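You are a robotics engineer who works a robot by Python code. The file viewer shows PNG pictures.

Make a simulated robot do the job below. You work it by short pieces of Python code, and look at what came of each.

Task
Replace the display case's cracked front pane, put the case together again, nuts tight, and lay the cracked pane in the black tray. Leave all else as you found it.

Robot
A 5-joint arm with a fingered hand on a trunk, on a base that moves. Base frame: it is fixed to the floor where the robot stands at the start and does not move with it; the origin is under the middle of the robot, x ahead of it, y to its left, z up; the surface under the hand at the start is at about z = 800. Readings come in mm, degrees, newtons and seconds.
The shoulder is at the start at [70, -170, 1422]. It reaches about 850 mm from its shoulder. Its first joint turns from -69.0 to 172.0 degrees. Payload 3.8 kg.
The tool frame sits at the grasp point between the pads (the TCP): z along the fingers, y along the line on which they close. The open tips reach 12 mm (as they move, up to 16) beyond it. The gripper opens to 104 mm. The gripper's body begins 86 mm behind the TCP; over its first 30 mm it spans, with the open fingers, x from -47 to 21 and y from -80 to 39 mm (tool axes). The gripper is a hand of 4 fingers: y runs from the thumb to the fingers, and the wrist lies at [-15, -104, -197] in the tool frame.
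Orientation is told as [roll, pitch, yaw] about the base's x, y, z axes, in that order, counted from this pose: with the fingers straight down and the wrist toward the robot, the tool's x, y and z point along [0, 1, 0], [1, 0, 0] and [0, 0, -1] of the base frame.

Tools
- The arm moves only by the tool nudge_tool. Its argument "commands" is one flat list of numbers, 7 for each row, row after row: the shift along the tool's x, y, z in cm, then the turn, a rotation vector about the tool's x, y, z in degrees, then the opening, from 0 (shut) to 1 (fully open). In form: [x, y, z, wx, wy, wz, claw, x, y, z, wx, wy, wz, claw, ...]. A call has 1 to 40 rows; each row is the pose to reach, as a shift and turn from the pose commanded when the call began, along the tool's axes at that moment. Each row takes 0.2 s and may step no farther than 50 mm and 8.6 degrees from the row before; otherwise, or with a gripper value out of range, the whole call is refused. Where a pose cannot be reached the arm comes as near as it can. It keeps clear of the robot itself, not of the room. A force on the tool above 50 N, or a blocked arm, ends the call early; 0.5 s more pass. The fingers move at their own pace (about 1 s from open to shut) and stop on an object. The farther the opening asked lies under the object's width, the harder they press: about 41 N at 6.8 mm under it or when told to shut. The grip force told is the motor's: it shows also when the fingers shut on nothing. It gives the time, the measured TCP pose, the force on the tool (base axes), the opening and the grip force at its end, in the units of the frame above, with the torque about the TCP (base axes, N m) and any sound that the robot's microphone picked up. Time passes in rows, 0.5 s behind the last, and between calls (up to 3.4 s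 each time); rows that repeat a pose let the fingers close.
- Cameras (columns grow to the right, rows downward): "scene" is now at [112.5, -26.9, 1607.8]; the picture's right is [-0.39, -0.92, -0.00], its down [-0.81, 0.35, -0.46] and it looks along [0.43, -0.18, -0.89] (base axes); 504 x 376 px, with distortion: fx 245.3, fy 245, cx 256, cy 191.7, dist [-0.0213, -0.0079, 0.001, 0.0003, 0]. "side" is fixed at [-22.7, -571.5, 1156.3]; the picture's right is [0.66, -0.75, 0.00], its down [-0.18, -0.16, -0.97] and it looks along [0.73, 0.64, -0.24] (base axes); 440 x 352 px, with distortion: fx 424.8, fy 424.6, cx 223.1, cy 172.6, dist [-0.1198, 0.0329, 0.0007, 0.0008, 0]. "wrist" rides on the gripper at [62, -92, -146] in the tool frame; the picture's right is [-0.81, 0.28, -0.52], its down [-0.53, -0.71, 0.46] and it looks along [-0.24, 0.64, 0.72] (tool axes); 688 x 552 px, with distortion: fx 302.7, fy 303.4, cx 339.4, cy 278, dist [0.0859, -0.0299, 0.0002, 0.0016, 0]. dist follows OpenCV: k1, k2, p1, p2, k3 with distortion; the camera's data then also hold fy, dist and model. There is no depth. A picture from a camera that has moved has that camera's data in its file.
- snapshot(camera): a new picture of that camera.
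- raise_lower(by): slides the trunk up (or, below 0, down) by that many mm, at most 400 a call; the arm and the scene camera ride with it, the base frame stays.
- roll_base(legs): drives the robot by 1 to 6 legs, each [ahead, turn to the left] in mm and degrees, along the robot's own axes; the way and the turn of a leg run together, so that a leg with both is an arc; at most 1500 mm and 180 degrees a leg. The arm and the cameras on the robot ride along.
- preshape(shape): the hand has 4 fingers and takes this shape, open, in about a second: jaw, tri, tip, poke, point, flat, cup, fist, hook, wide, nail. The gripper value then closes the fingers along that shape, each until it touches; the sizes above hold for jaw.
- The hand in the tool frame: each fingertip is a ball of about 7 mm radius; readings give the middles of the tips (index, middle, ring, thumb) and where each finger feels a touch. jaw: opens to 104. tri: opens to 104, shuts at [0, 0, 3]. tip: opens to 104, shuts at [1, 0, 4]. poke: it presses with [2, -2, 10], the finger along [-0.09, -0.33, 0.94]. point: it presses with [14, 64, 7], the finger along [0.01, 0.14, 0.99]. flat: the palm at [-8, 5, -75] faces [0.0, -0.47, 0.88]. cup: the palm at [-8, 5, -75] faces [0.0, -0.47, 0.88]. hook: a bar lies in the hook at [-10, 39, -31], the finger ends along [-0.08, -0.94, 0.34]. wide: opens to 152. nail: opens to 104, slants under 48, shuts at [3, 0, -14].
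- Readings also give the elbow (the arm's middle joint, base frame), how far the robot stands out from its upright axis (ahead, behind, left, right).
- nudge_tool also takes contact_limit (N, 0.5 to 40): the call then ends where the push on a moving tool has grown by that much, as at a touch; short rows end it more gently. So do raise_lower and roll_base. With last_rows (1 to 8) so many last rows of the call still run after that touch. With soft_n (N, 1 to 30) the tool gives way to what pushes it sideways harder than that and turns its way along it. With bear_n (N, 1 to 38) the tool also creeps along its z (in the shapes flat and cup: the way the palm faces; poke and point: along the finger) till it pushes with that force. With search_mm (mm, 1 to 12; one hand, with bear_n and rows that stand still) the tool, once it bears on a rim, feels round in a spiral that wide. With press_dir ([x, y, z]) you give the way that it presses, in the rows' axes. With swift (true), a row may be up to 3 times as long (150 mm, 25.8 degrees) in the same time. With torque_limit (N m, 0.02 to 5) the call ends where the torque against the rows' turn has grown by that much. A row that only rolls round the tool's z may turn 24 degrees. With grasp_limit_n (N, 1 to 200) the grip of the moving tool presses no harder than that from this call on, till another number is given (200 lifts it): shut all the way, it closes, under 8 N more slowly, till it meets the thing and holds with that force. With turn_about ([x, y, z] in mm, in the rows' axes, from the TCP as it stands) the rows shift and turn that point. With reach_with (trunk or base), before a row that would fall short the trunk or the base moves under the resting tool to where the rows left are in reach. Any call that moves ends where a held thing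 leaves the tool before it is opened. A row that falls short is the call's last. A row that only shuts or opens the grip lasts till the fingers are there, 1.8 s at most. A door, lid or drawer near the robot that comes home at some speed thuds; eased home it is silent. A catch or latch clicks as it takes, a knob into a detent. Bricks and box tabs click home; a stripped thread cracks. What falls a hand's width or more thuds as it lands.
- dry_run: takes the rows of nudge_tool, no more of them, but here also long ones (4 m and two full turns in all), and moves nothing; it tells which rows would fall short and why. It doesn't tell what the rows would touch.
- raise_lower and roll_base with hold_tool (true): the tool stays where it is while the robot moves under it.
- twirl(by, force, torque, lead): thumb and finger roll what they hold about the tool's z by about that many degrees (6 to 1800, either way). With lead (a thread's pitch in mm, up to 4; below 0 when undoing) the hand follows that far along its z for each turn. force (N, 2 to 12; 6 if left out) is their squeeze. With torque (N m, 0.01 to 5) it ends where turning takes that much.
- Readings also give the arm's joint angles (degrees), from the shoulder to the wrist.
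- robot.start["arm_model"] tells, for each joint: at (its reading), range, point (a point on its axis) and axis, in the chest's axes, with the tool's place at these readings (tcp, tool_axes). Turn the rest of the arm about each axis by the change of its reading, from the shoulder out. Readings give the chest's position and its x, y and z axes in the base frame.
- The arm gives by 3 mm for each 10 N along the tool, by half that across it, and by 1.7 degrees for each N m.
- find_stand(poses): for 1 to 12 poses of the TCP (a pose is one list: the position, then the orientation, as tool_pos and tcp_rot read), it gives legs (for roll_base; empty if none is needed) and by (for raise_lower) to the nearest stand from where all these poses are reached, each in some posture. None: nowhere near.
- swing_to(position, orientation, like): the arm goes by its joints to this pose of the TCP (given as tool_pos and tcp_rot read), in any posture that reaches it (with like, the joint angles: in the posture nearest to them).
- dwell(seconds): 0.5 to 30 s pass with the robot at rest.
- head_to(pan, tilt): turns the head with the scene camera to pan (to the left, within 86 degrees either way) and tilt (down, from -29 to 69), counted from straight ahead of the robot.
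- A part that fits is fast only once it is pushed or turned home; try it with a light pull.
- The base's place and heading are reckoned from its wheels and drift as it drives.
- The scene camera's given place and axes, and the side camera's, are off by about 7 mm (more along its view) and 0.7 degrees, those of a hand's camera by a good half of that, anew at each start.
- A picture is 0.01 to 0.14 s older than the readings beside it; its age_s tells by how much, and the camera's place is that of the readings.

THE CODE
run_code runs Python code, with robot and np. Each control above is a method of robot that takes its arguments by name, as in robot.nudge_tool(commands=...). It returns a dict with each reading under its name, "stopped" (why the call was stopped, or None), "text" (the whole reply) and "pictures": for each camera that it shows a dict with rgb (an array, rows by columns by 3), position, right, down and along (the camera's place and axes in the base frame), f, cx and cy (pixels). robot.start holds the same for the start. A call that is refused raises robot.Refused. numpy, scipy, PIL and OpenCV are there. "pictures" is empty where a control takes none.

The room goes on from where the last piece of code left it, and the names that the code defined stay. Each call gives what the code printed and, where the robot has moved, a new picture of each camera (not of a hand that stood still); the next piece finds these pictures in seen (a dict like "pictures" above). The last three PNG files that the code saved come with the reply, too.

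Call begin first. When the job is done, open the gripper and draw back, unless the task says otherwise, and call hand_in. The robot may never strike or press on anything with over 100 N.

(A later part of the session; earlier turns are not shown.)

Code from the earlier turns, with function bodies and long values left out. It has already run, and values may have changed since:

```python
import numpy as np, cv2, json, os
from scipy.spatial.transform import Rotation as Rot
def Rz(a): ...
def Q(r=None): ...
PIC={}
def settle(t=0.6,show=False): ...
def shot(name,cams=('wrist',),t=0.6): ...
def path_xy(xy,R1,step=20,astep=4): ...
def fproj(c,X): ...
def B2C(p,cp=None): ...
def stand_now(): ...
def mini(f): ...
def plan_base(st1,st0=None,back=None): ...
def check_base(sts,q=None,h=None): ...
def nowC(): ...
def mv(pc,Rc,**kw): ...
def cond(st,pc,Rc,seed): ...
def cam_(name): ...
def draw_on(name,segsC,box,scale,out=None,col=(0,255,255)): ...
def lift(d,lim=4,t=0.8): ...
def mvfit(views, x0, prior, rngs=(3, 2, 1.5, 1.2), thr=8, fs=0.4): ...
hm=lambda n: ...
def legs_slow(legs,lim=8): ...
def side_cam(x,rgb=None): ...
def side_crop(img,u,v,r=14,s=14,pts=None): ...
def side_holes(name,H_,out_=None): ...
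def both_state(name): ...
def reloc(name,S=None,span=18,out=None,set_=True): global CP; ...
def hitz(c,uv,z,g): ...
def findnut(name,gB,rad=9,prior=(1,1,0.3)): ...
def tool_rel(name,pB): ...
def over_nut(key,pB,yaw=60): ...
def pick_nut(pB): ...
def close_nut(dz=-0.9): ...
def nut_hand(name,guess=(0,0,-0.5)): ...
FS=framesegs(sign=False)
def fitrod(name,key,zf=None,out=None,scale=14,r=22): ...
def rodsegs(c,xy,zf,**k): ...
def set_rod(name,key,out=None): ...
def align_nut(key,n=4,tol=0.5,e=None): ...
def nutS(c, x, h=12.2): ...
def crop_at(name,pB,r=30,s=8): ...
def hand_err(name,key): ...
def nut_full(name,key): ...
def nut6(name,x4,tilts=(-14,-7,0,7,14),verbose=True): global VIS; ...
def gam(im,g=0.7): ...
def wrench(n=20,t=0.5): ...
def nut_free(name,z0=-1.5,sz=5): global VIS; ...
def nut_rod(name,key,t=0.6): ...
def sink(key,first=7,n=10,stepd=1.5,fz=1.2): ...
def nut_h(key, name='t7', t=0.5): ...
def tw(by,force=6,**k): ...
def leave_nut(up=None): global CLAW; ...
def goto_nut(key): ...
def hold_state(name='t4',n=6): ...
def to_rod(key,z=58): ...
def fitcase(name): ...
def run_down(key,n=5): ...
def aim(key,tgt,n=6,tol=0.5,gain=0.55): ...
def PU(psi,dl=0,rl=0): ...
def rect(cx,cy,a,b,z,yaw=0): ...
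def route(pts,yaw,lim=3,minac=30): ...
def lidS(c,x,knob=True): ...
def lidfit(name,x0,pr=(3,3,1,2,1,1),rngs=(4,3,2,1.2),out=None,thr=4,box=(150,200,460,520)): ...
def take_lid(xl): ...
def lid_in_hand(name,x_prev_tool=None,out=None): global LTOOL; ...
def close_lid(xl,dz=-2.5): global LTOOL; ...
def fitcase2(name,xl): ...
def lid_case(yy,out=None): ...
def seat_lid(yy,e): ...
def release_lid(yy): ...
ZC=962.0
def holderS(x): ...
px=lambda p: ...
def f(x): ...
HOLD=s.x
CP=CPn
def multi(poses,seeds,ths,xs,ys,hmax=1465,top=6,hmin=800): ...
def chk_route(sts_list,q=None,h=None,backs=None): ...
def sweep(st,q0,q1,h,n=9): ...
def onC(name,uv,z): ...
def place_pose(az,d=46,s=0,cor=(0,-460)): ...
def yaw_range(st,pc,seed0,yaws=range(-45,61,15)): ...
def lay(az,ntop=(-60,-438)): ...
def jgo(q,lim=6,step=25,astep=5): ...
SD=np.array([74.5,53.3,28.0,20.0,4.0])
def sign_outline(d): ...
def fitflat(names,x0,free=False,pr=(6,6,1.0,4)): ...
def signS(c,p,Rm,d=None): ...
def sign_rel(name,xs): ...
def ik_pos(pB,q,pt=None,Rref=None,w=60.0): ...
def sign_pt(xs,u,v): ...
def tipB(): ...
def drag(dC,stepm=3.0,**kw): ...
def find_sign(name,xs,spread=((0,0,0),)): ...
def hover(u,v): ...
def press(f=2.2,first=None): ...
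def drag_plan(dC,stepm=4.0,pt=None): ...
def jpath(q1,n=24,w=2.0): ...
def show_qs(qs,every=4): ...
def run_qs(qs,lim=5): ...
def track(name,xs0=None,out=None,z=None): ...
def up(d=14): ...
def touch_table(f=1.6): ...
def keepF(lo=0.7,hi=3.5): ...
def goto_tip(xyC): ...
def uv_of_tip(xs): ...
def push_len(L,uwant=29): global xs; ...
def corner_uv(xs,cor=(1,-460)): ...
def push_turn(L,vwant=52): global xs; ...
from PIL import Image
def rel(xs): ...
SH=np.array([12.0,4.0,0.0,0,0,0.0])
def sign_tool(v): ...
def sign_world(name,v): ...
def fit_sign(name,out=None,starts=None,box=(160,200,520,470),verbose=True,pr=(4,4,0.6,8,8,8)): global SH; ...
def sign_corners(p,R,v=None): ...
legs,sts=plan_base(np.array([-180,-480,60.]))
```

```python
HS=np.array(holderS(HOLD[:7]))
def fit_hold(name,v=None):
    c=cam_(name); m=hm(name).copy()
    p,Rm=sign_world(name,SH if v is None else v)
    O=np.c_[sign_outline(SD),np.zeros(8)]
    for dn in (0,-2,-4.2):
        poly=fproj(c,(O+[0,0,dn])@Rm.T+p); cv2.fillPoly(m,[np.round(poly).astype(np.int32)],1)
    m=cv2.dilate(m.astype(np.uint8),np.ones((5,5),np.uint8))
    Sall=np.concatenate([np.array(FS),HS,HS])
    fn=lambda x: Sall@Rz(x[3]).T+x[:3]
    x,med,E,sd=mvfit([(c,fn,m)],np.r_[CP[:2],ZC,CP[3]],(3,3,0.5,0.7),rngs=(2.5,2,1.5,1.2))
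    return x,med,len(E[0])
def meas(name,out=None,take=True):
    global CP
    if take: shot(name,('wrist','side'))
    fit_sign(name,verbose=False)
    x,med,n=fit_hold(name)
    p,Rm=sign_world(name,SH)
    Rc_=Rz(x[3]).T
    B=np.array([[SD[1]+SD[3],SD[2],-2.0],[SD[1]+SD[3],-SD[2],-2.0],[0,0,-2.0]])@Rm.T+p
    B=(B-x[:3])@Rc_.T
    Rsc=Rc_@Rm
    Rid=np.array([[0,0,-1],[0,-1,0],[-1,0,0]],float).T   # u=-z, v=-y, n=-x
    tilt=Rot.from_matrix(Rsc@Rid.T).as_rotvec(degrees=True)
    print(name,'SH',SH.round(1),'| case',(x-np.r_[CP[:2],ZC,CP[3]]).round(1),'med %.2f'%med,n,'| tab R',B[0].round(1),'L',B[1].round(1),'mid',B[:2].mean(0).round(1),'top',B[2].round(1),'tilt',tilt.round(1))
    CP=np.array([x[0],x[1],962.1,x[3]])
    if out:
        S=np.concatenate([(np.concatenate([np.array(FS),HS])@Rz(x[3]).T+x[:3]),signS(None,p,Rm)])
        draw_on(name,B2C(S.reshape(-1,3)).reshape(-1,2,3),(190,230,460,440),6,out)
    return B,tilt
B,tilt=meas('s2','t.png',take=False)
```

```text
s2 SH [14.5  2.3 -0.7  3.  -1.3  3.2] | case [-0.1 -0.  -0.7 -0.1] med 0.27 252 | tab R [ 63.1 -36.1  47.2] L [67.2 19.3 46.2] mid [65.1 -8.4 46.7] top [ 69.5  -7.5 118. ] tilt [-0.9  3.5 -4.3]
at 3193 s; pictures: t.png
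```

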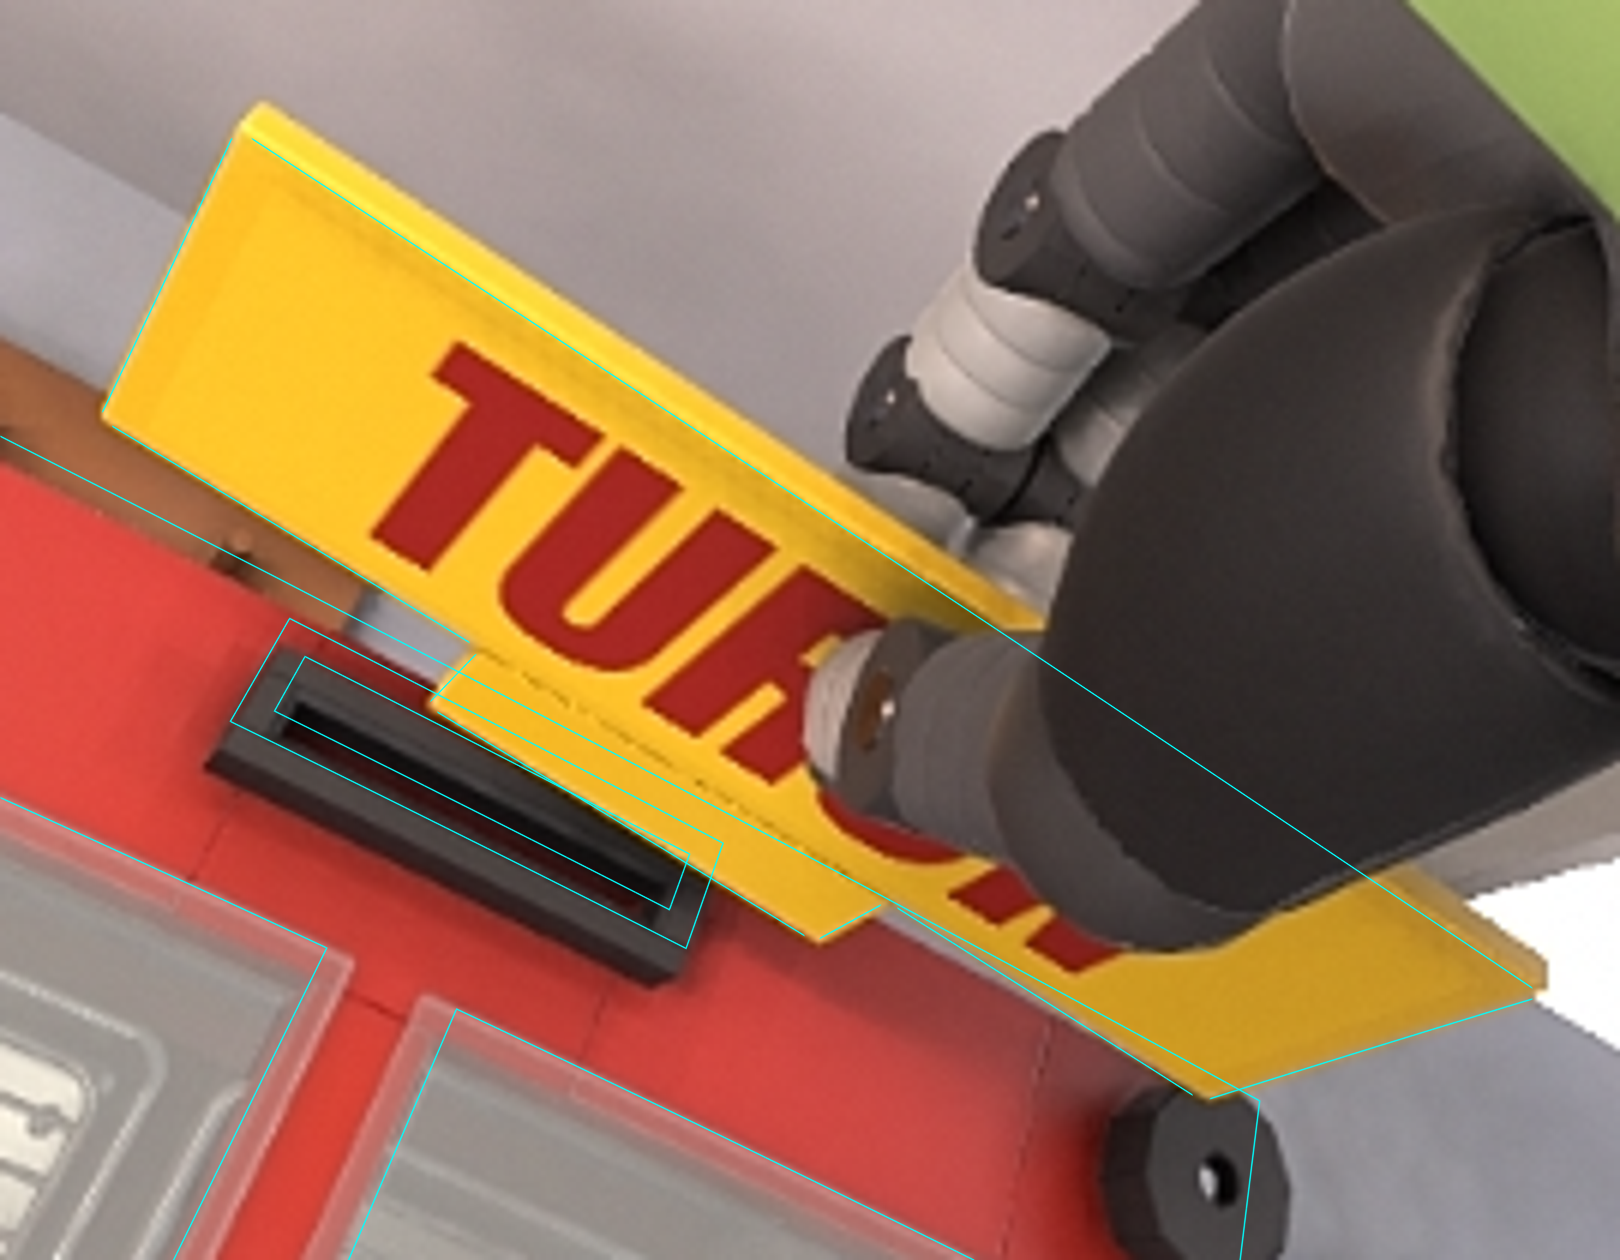

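```python
print(np.array(FS).round(1).tolist())
def fit_hold(name,v=None,span=(0,),verbose=False):
    c=cam_(name); m=hm(name).copy()
    p,Rm=sign_world(name,SH if v is None else v)
    O=np.c_[sign_outline(SD),np.zeros(8)]
    for dn in (0,-2,-4.2):
        poly=fproj(c,(O+[0,0,dn])@Rm.T+p); cv2.fillPoly(m,[np.round(poly).astype(np.int32)],1)
    m=cv2.dilate(m.astype(np.uint8),np.ones((5,5),np.uint8))
    Sall=np.concatenate([np.array(FS)[:4],np.array(FS),HS,HS])
    fn=lambda x: Sall@Rz(x[3]).T+x[:3]
    best=None
    for dx in span:
      for dy in ((0,) if len(span)==1 else (-3,0,3)):
        x0=np.r_[CP[:2],ZC,CP[3]]; x0[:3]+=Rz(CP[3])@[dx,dy,0]
        x,med,E,sd=mvfit([(c,fn,m)],x0,(3,3,0.5,0.7),rngs=(2,1.5,1.2))
        sc=len(E[0])*np.exp(-med/0.3)
        if verbose: print(dx,dy,x.round(1),round(med,2),len(E[0]),round(sc))
        if best is None or sc>best[0]: best=(sc,x,med,len(E[0]))
    return best[1:]
x,med,n=fit_hold('s2',span=(-6,-4,-2,0,2),verbose=True)
CP=np.array([x[0],x[1],962.1,x[3]])
B,tilt=meas('s2','t.png',take=False)
```

```text
[[[-91.1, -140.7, 0.0], [91.1, -140.7, 0.0]], [[91.1, -140.7, 0.0], [91.1, 140.7, 0.0]], [[91.1, 140.7, 0.0], [-91.1, 140.7, 0.0]], [[-91.1, 140.7, 0.0], [-91.1, -140.7, 0.0]], [[-50.0, 9.6, 0.0], [50.0, 9.6, 0.0]], [[50.0, 9.6, 0.0], [50.0, 99.7, 0.0]], [[50.0, 99.7, 0.0], [-50.0, 99.7, 0.0]], [[-50.0, 99.7, 0.0], [-50.0, 9.6, 0.0]], [[-50.0, -99.7, 0.0], [50.0, -99.7, 0.0]], [[50.0, -99.7, 0.0], [50.0, -9.6, 0.0]], [[50.0, -9.6, 0.0], [-50.0, -9.6, 0.0]], [[-50.0, -9.6, 0.0], [-50.0, -99.7, 0.0]], [[-91.1, 99.7, 0.0], [-50.0, 99.7, 0.0]], [[-91.1, -99.7, 0.0], [-50.0, -99.7, 0.0]]]
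-6 -3 [ 487.2 -157.9  962.7    7.4] 0.45 189 42
-6 0 [ 487.  -153.8  961.     7.6] 0.33 307 102
-6 3 [ 485.7 -150.5  965.     7.3] 0.42 211 52
-4 -3 [ 489.7 -157.4  963.6    7.6] 0.16 217 129
-4 0 [ 490.1 -153.3  961.     7.6] 0.18 342 187
-4 3 [ 488.2 -150.4  965.1    7.7] 0.17 291 168
-2 -3 [ 490.8 -157.8  961.5    7.7] 0.3 220 81
-2 0 [ 490.4 -153.3  961.     7.7] 0.24 340 155
-2 3 [ 488.5 -150.4  964.8    7.6] 0.15 277 165
0 -3 [ 493.9 -157.   962.8    7.5] 0.34 201 64
0 0 [ 493.7 -152.9  961.1    7.8] 0.26 295 124
0 3 [ 493.  -150.8  963.     7.5] 0.37 258 75
2 -3 [ 494.2 -156.8  963.2    7.8] 0.28 169 67
2 0 [ 495.1 -152.7  961.     7.8] 0.24 242 108
2 3 [ 492.9 -150.2  964.2    7.6] 0.32 225 78
s2 SH [14.5  2.3 -0.7  3.  -1.3  3.2] | case [-0. -0. -1. -0.] med 0.19 338 | tab R [ 66.8 -36.   47.5] L [70.7 19.4 46.6] mid [68.8 -8.3 47. ] top [ 73.2  -7.4 118.3] tilt [-0.9  3.5 -4.1]
at 3193 s; pictures: t.png
```

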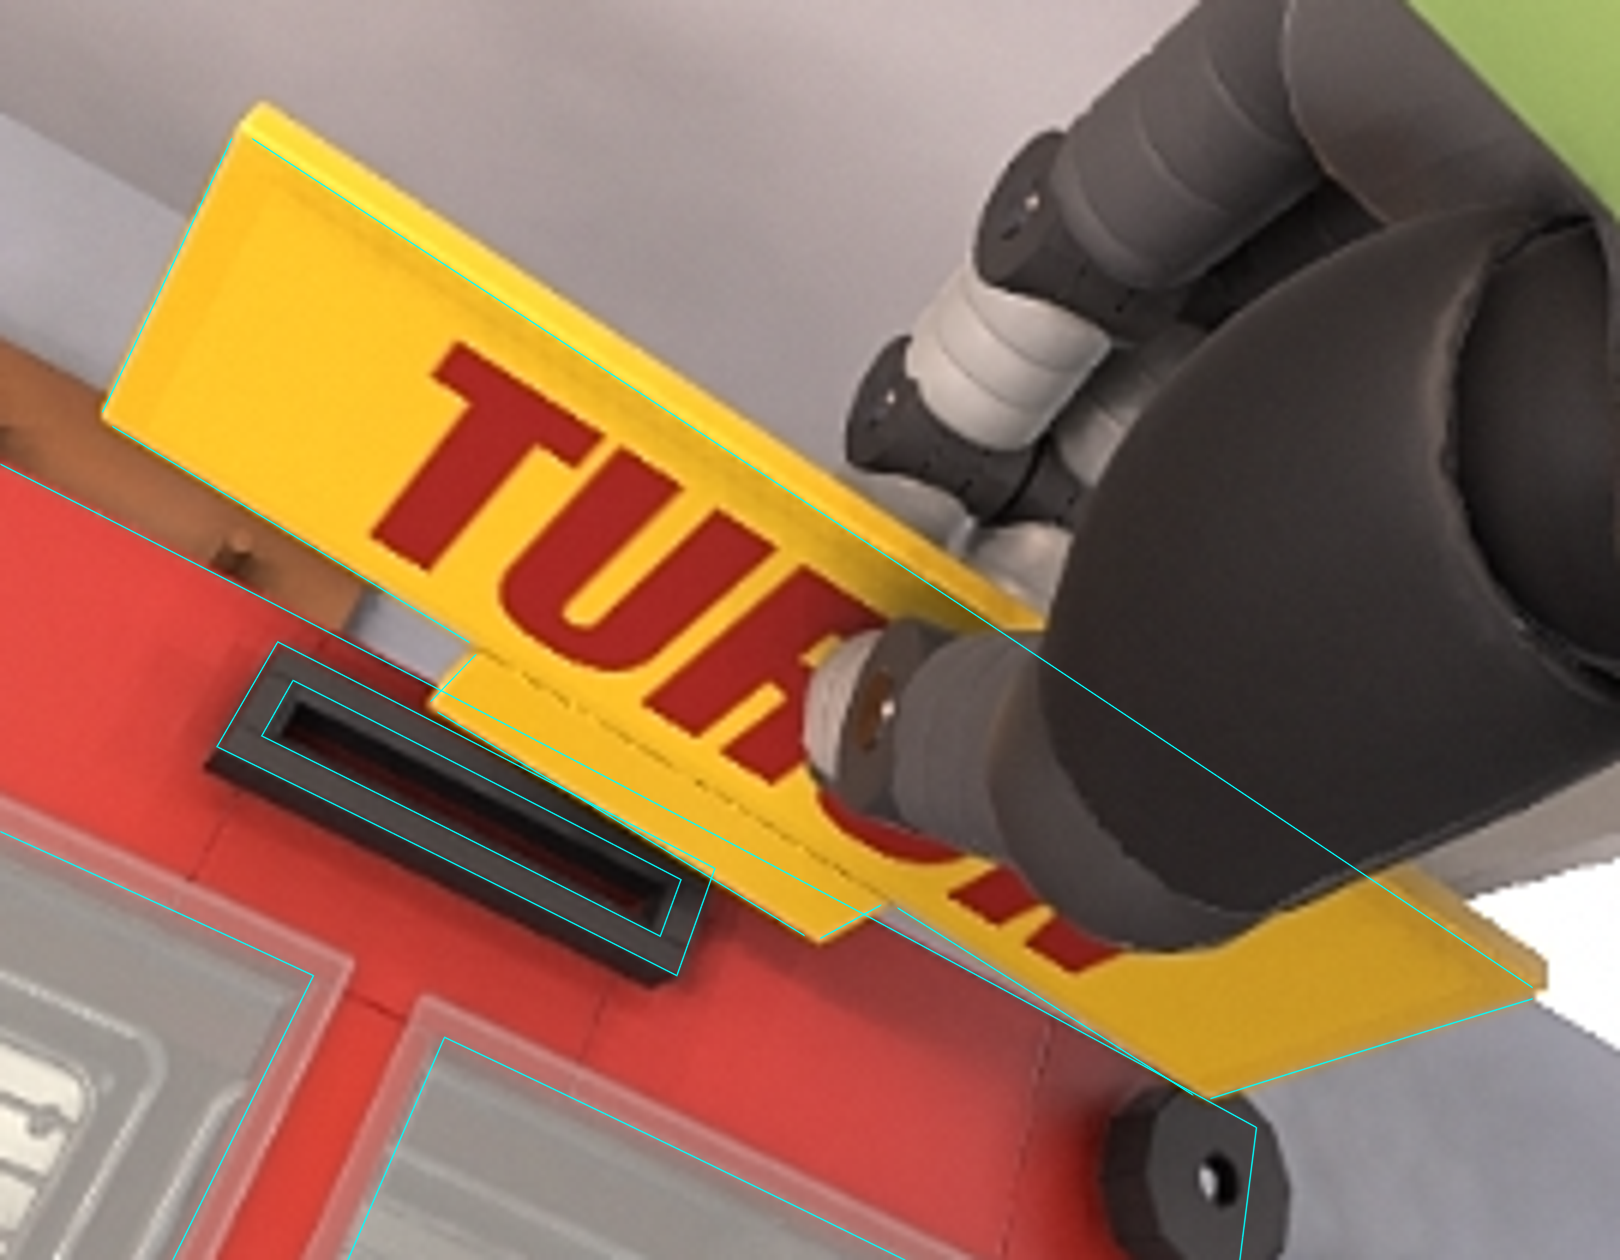

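```python
def sign_goal(B,tilt,ztab,gain=1.0,keep=(0,0,0),tgt=(74.9,0.5)):
    p,R=nowC()
    dR=Rot.from_rotvec(np.radians(-(np.array(tilt)-keep)*gain)).as_matrix()
    mid=B[:2].mean(0)
    m1=np.array([mid[0]+(tgt[0]-mid[0])*gain,mid[1]+(tgt[1]-mid[1])*gain,ztab])
    return m1+dR@(p-mid),dR@R
for keep in [(0,0,0),(0,0,-1),(0,1,-1),(-1,0,-1),(1,0,-1),(-1,1,-1)]:
    p1,R1=sign_goal(B,tilt,-8,keep=keep)
    c_=cond(stand_now(),p1,R1,Q())
    print(keep,p1.round(1),None if c_ is None else (c_[0].round(),round(c_[1]),c_[2].round(1)))
print(mini(path_xy)[:1200])
```

```text
(0, 0, 0) [72.6 -4.3 52.7] (array([ 31.,  32.,  66., -71.,  46.]), 1409, array([ 0.2, -3.1]))
(0, 0, -1) [72.5 -4.2 52.7] (array([ 32.,  33.,  68., -74.,  47.]), 1393, array([ 0.2, -3.5]))
(0, 1, -1) [73.6 -4.2 52.8] (array([ 32.,  32.,  65., -72.,  46.]), 1412, array([ 0.1, -3.2]))
(-1, 0, -1) [72.5 -3.2 52.8] (array([ 34.,  33.,  71., -80.,  45.]), 1363, array([ 0.1, -4.7]))
(1, 0, -1) [72.6 -5.3 52.6] (array([ 31.,  32.,  66., -70.,  48.]), 1418, array([ 0.2, -2.9]))
(-1, 1, -1) [73.6 -3.2 52.8] (array([ 34.,  33.,  68., -77.,  45.]), 1384, array([ 0. , -4.1]))
('qs', 'ps')=_path_xy(xy,R1,step,astep); #MAKE_FUNCTION; m=<code>(zip(ps,ps[1:None])()); IF_FALSE (mbool(>)45); #FORMAT_SIMPLE; #BUILD_STRING; #RAISE_VARARGS; RET [qs,ps]
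at 3193 s; pictures: none, as the robot has not moved
```

```python
p1,R1=sign_goal(B,tilt,-8,keep=(0,0,-0.7))
mv(p1[:2],R1,contact_limit=3); settle(0.6)
B,tilt=meas('s3')
lift(24-B[:2,2].min(),2.5)
B,tilt=meas('s4','t.png')
```

```text
at [ 72.   -4.9 127.1] q [ 32.  32.  68. -74.  46.] h 1473 F [0.3, -0.1, 0.1]
s3 SH [14.5  2.2 -0.7  3.  -1.4  2.8] | case [-1.1 -0.  -0.7  0.1] med 0.23 420 | tab R [ 73.8 -28.2  66.6] L [74.  27.4 66.5] mid [73.9 -0.4 66.6] top [ 74.1  -0.3 138. ] tilt [-0.1  0.2 -0.2]
  z [74.2 -5.5 84.8] F [0.33, 0.15, -0.36] M [0.01, -0.04, 0.0] 
s4 SH [14.1  2.2 -0.4  3.3 -1.9  3.1] | case [0.5 0.8 0.3 0.1] med 0.16 239 | tab R [ 75.  -30.6  22.3] L [75.6 25.  21.7] mid [75.3 -2.8 22. ] top [75.8 -2.  93.4] tilt [-0.6  0.5 -0.7]
at 3201 s; pictures: scene, wrist, side, t.png
```

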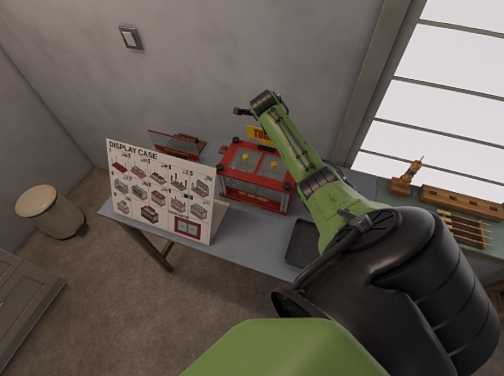

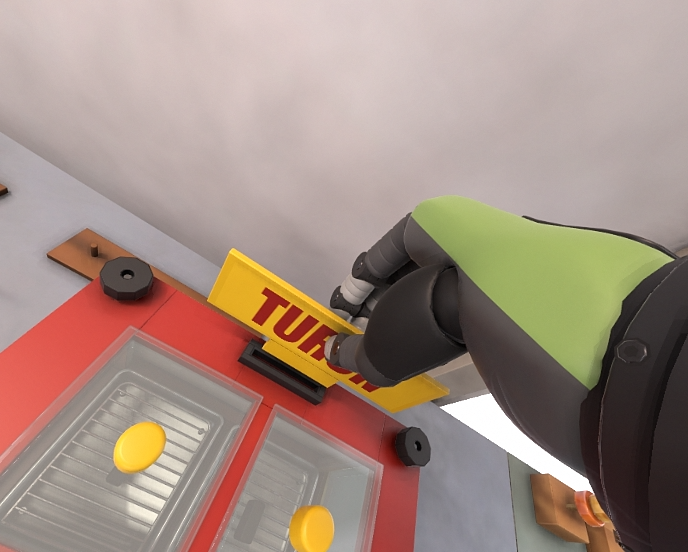

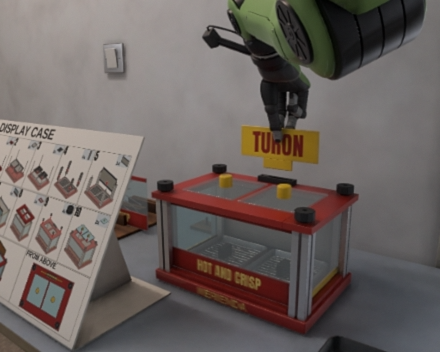

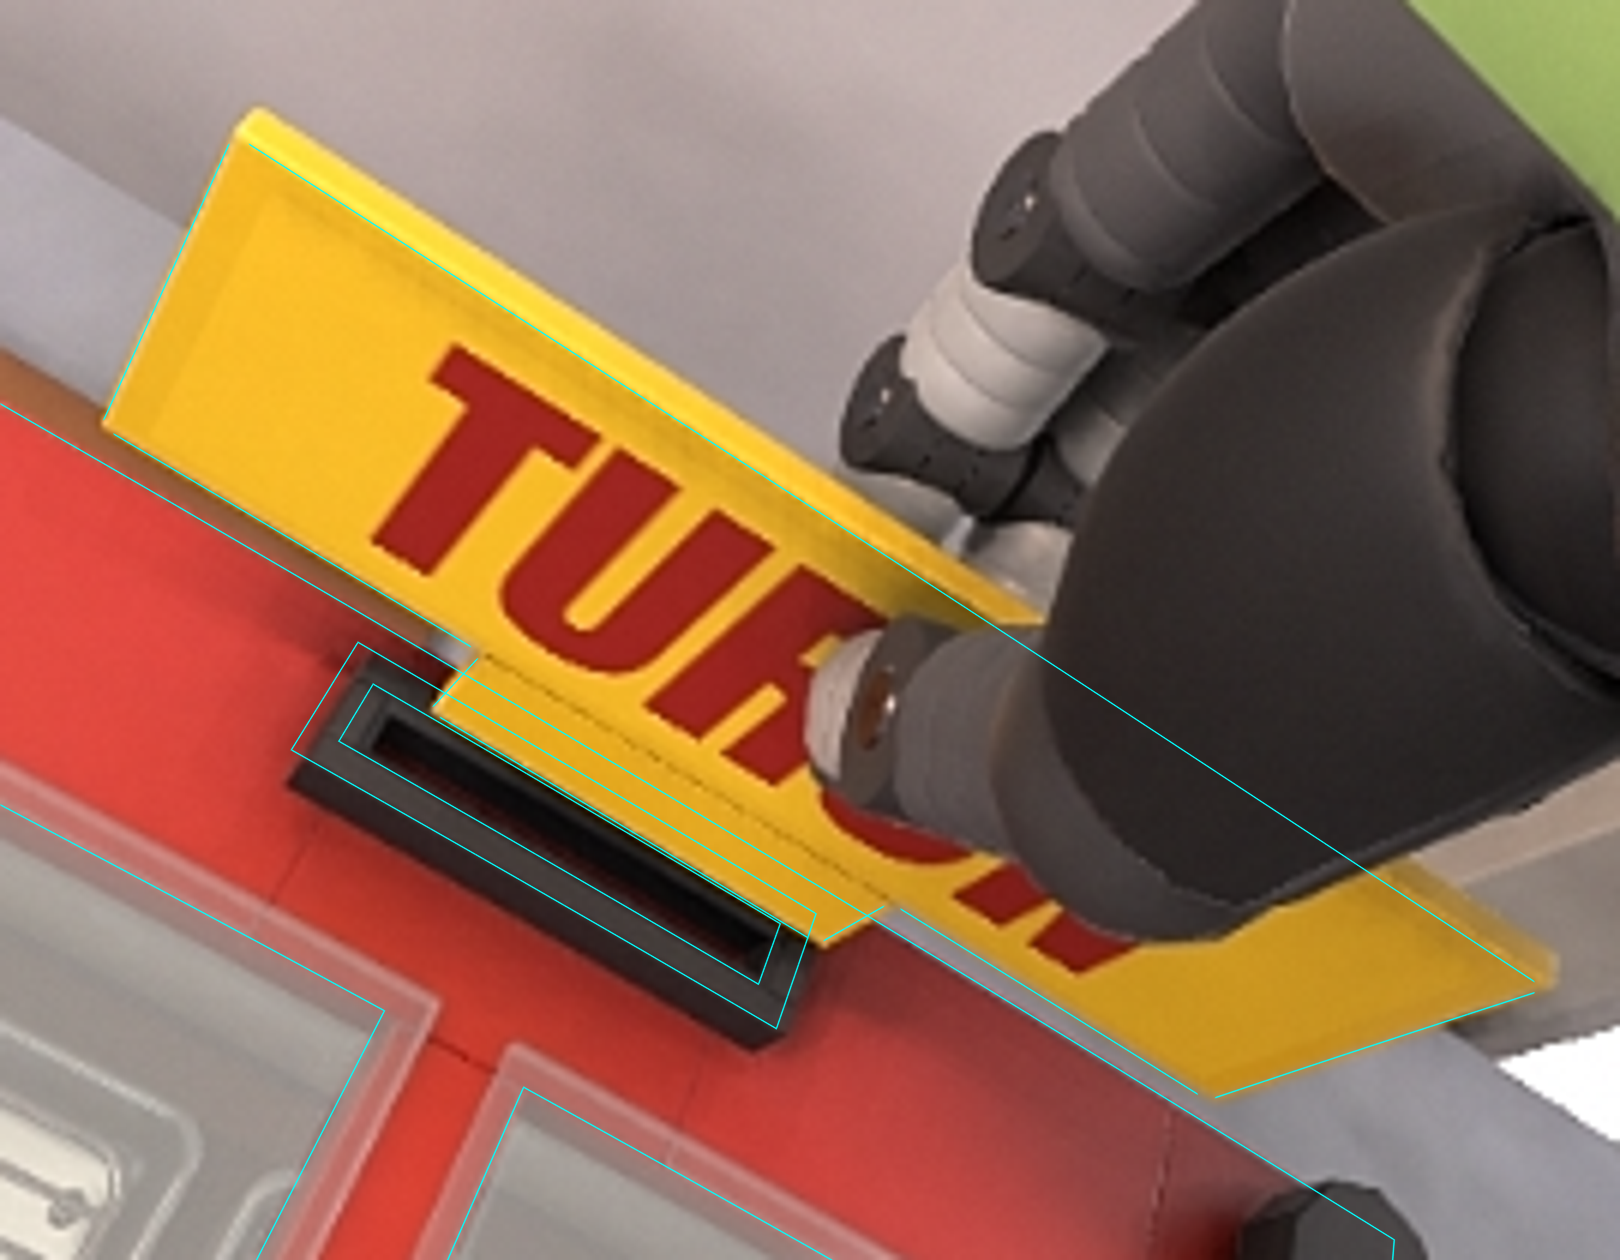

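```python
def fit_hold(name,v=None,span=(-1.5,0,1.5),verbose=False):
    c=cam_(name); m=hm(name).copy()
    p,Rm=sign_world(name,SH if v is None else v)
    O=np.c_[sign_outline(SD),np.zeros(8)]
    for dn in (0,-2,-4.2):
        poly=fproj(c,(O+[0,0,dn])@Rm.T+p); cv2.fillPoly(m,[np.round(poly).astype(np.int32)],1)
    m=cv2.dilate(m.astype(np.uint8),np.ones((5,5),np.uint8))
    Sall=np.concatenate([np.array(FS)[:4],np.array(FS),HS[:4],HS[:4]])
    fn=lambda x: Sall@Rz(x[3]).T+x[:3]
    best=None
    for dx in span:
      for dy in (-2,0,2):
        x0=np.r_[CP[:2],ZC-0.7,CP[3]]; x0[:3]+=Rz(CP[3])@[dx,dy,0]
        x,med,E,sd=mvfit([(c,fn,m)],x0,(3,3,0.7,0.7),rngs=(2,1.5,1.2))
        sc=len(E[0])*np.exp(-med/0.4)
        if verbose: print(dx,dy,x.round(1),round(med,2),len(E[0]),round(sc))
        if best is None or sc>best[0]: best=(sc,x,med,len(E[0]))
    return best[1:]
x,med,n=fit_hold('s4',verbose=True)
B,tilt=meas('s4','t.png',take=False)
im=PIC['s4']['side']['rgb']; Image.fromarray(im[110:210,220:340]).resize((1200,1000),Image.BICUBIC).save('t2.png')
```

```text
-1.5 -2 [ 487.  -154.6  960.5    7.7] 0.22 198 114
-1.5 0 [ 488.7 -152.5  962.7    8. ] 0.14 123 86
-1.5 2 [ 485.9 -151.   962.6    7.6] 0.2 117 71
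0 -2 [ 490.5 -154.1  960.5    7.8] 0.23 253 144
0 0 [ 489.5 -152.4  962.4    7.7] 0.14 207 146
0 2 [ 488.8 -150.1  963.2    7.7] 0.12 171 128
1.5 -2 [ 490.6 -154.2  960.4    7.8] 0.22 249 144
1.5 0 [ 489.6 -152.5  962.3    7.8] 0.16 204 137
1.5 2 [ 489.5 -150.3  961.6    7.7] 0.23 167 93
s4 SH [14.1  2.2 -0.4  3.3 -1.9  3.1] | case [-0.   0.1  0.4  0. ] med 0.14 207 | tab R [ 75.  -30.6  22.3] L [75.6 25.  21.7] mid [75.3 -2.8 22. ] top [75.8 -2.1 93.4] tilt [-0.6  0.5 -0.7]
at 3201 s; pictures: t.png, t2.png
```

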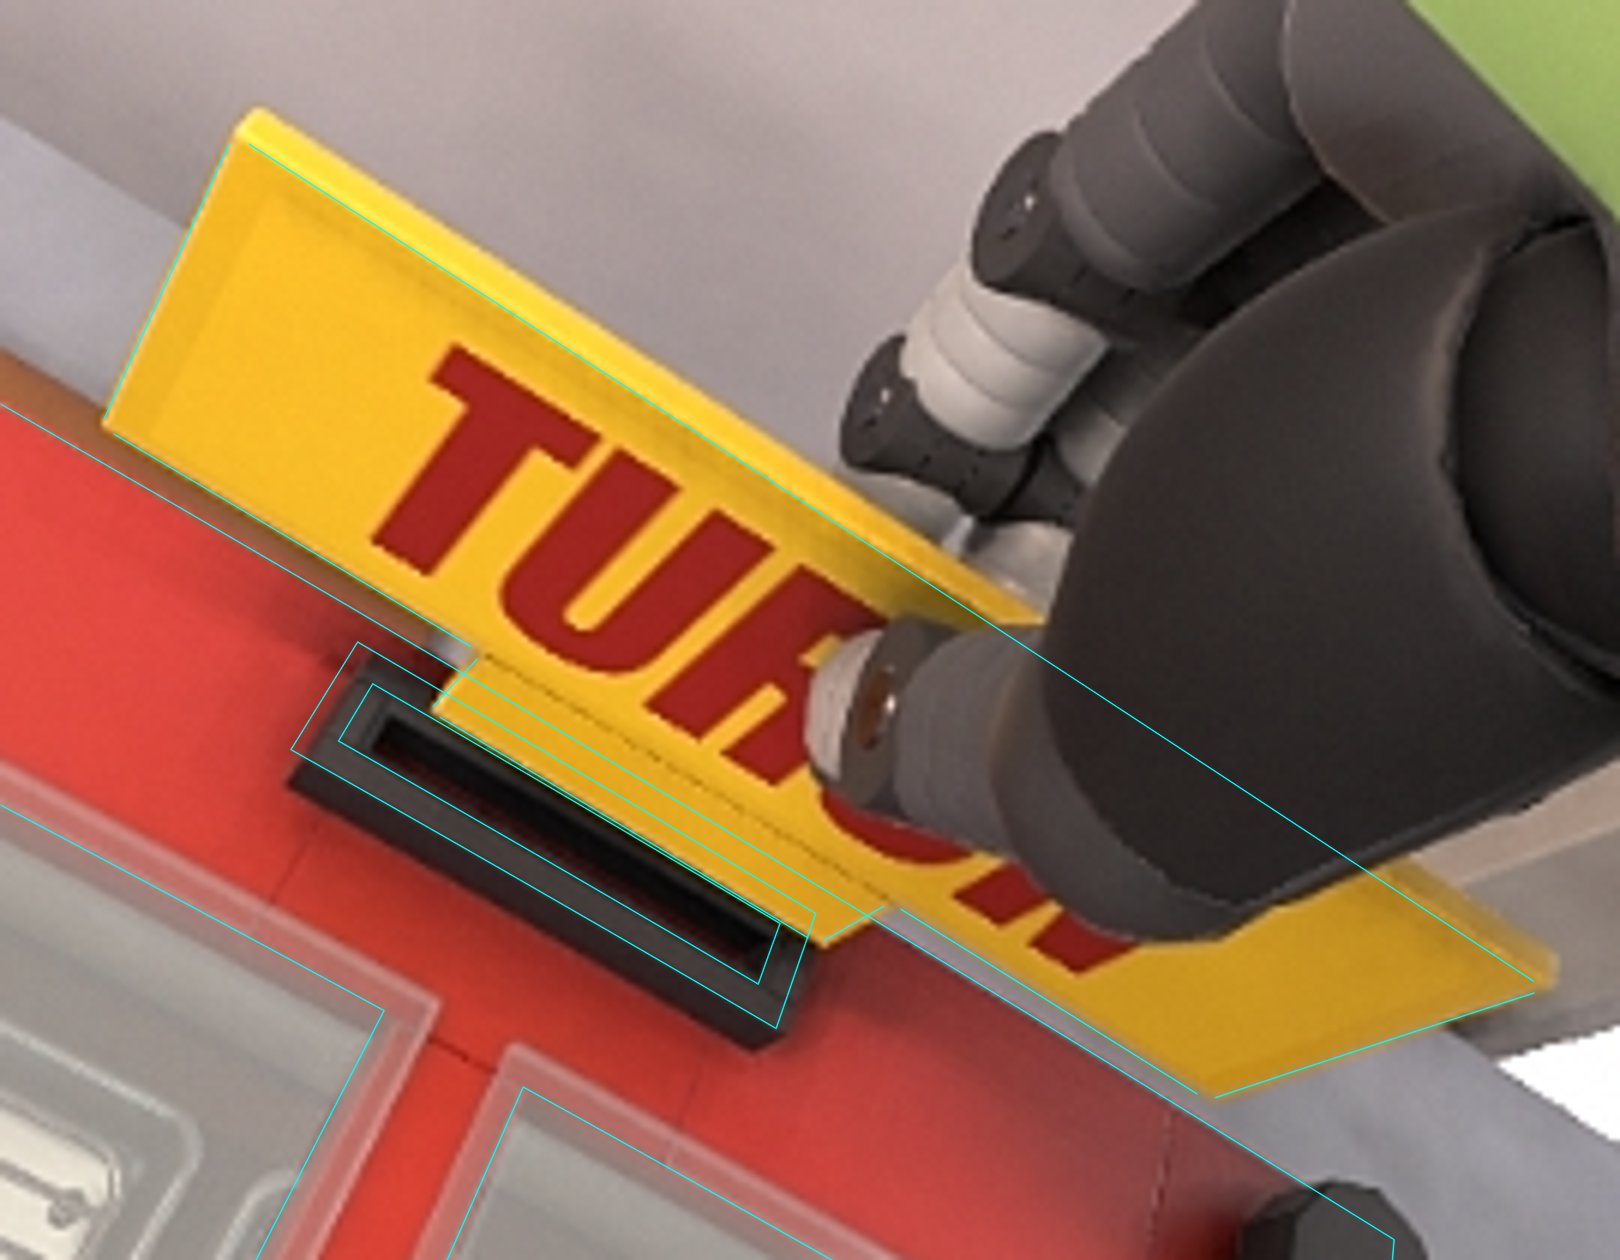

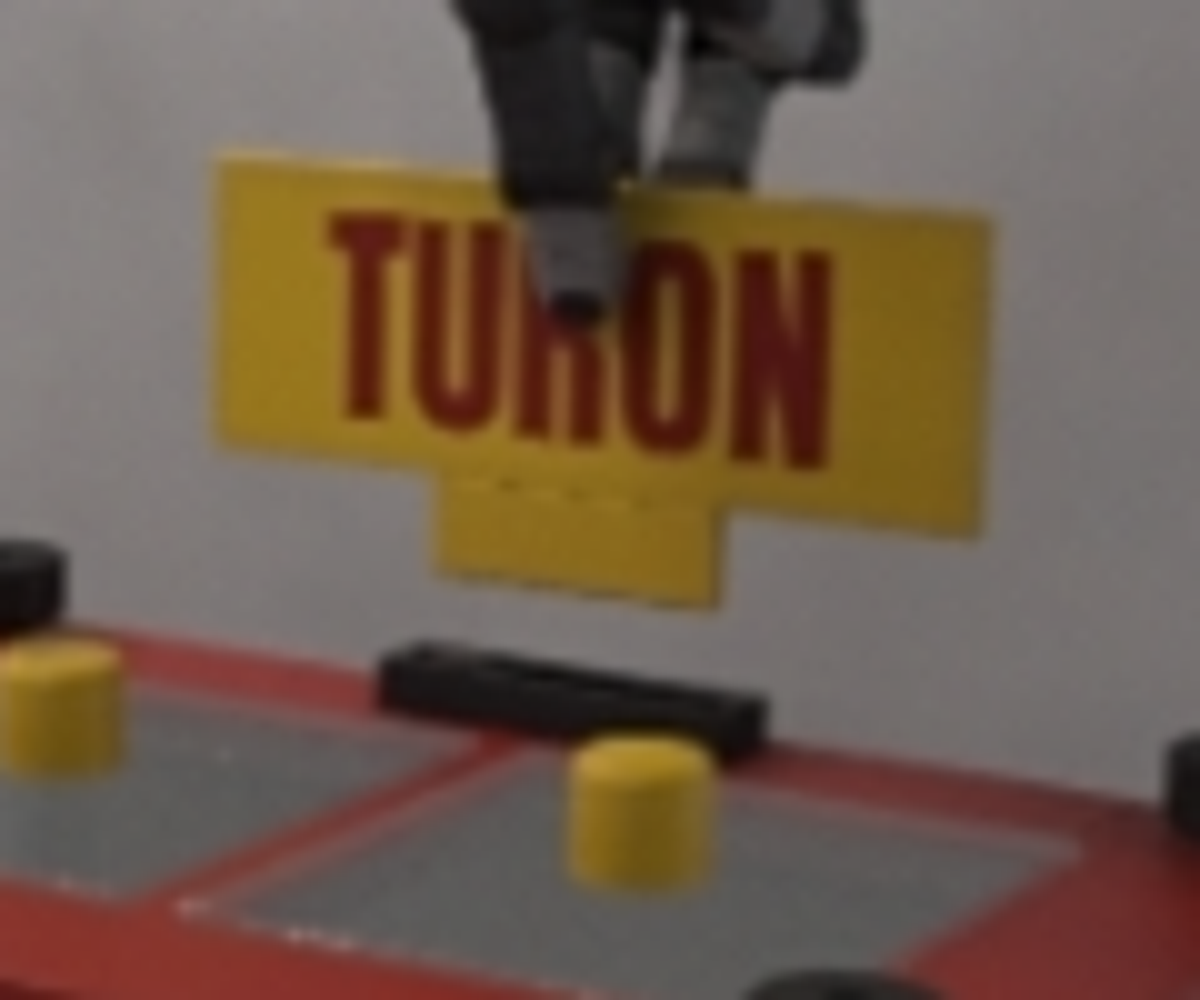

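```python
def crop_fit(name,xlist,box=(228,325,338,415),sc=8,g=0.55):
    c=cam_(name); outs=[]
    for x in xlist:
        im=(255*(c['rgb']/255.)**g).astype(np.uint8)[box[1]:box[3],box[0]:box[2]]
        im=np.ascontiguousarray(cv2.resize(im,None,fx=sc,fy=sc,interpolation=cv2.INTER_CUBIC))
        if x is not None:
            S=np.concatenate([np.array(FS),HS])@Rz(x[3]).T+x[:3]
            for a,b in S:
                uv=fproj(c,np.linspace(a,b,12)); uv=(uv-box[:2]+0.5)*sc-0.5
                cv2.polylines(im,[np.round(uv).astype(np.int32)],False,(0,255,255),1)
        outs.append(im)
    return outs
o=crop_fit('s4',[None,np.array([490.5,-154.1,960.5,7.8])])
Image.fromarray(np.hstack(o)).save('t.png')
```

```text
at 3201 s; pictures: t.png
```

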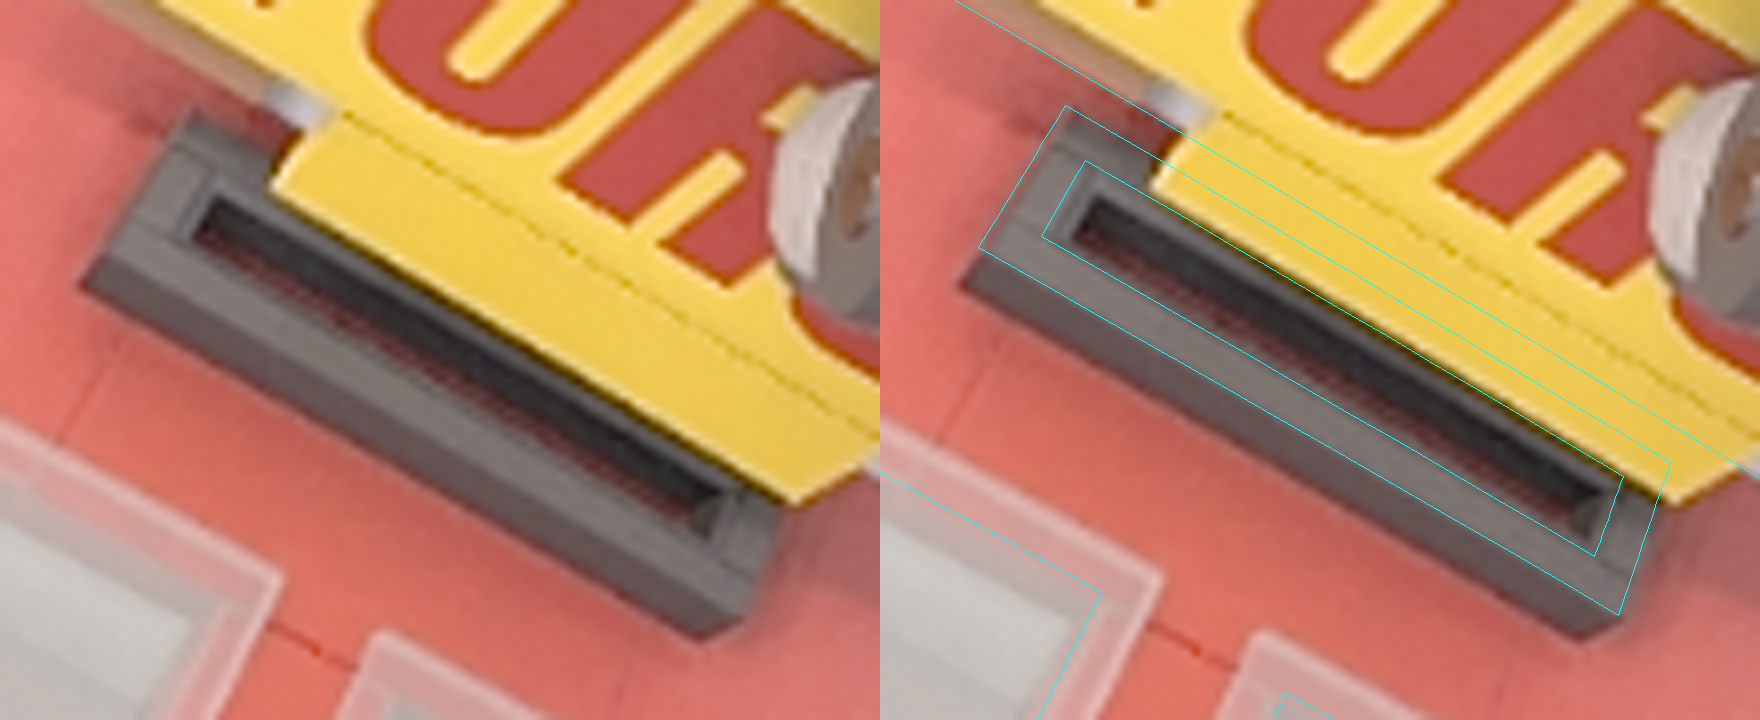

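```python
H2=HOLD[:7].copy(); H2[1]=0.0; HS=np.array(holderS(H2))
CP=np.array([490.5,-154.1,962.1,7.8])
def fit_hold(name,v=None,span=(-1.2,0,1.2),verbose=False):
    c=cam_(name); m=hm(name).copy()
    p,Rm=sign_world(name,SH if v is None else v)
    O=np.c_[sign_outline(SD),np.zeros(8)]
    for dn in (0,-2,-4.2):
        poly=fproj(c,(O+[0,0,dn])@Rm.T+p); cv2.fillPoly(m,[np.round(poly).astype(np.int32)],1)
    m=cv2.dilate(m.astype(np.uint8),np.ones((5,5),np.uint8))
    H0=HS[:4].copy(); H0[:,:,2]=0
    Sall=np.concatenate([np.array(FS)[:4],np.array(FS),HS[:4],HS[:4],H0[3:4],H0[3:4]])
    fn=lambda x: Sall@Rz(x[3]).T+x[:3]
    best=None
    for dx in span:
      for dy in (-1.2,0,1.2):
        x0=np.r_[CP[:2],960.8,CP[3]]; x0[:3]+=Rz(CP[3])@[dx,dy,0]
        x,med,E,sd=mvfit([(c,fn,m)],x0,(3,3,0.7,0.7),rngs=(2,1.5,1.2))
        sc=len(E[0])*np.exp(-med/0.8)
        if verbose: print(dx,dy,x.round(1),round(med,2),len(E[0]),round(sc))
        if best is None or sc>best[0]: best=(sc,x,med,len(E[0]))
    global XH; XH=best[1]
    return best[1:]
B,tilt=meas('s4',take=False)
lift(14.5-B[:2,2].min(),2)
B,tilt=meas('s5')
Image.fromarray(np.hstack(crop_fit('s5',[None,XH],box=(238,318,348,408)))).save('t.png')
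im=PIC['s5']['side']['rgb']; Image.fromarray(im[125:205,230:330]).resize((1000,800),Image.BICUBIC).save('t2.png')
```

```text
s4 SH [14.1  2.2 -0.4  3.3 -1.9  3.1] | case [-0.1 -0.  -1.6 -0. ] med 0.22 288 | tab R [ 74.2 -28.9  24.2] L [74.9 26.7 23.6] mid [74.6 -1.1 23.9] top [75.1 -0.3 95.3] tilt [-0.6  0.5 -0.7]
  z [71.5 -4.6 75.3] F [-0.05, 0.32, -0.25] M [0.0, 0.02, -0.01] 
s5 SH [14.4  2.5 -0.7  3.  -1.   2.7] | case [-0.6  1.2 -0.2  0.1] med 0.20 256 | tab R [ 74.1 -27.4  15. ] L [74.5 28.2 15.2] mid [74.3  0.4 15.1] top [74.5  0.2 86.5] tilt [ 0.2  0.1 -0.3]
at 3204 s; pictures: scene, wrist, side, t.png, t2.png
```

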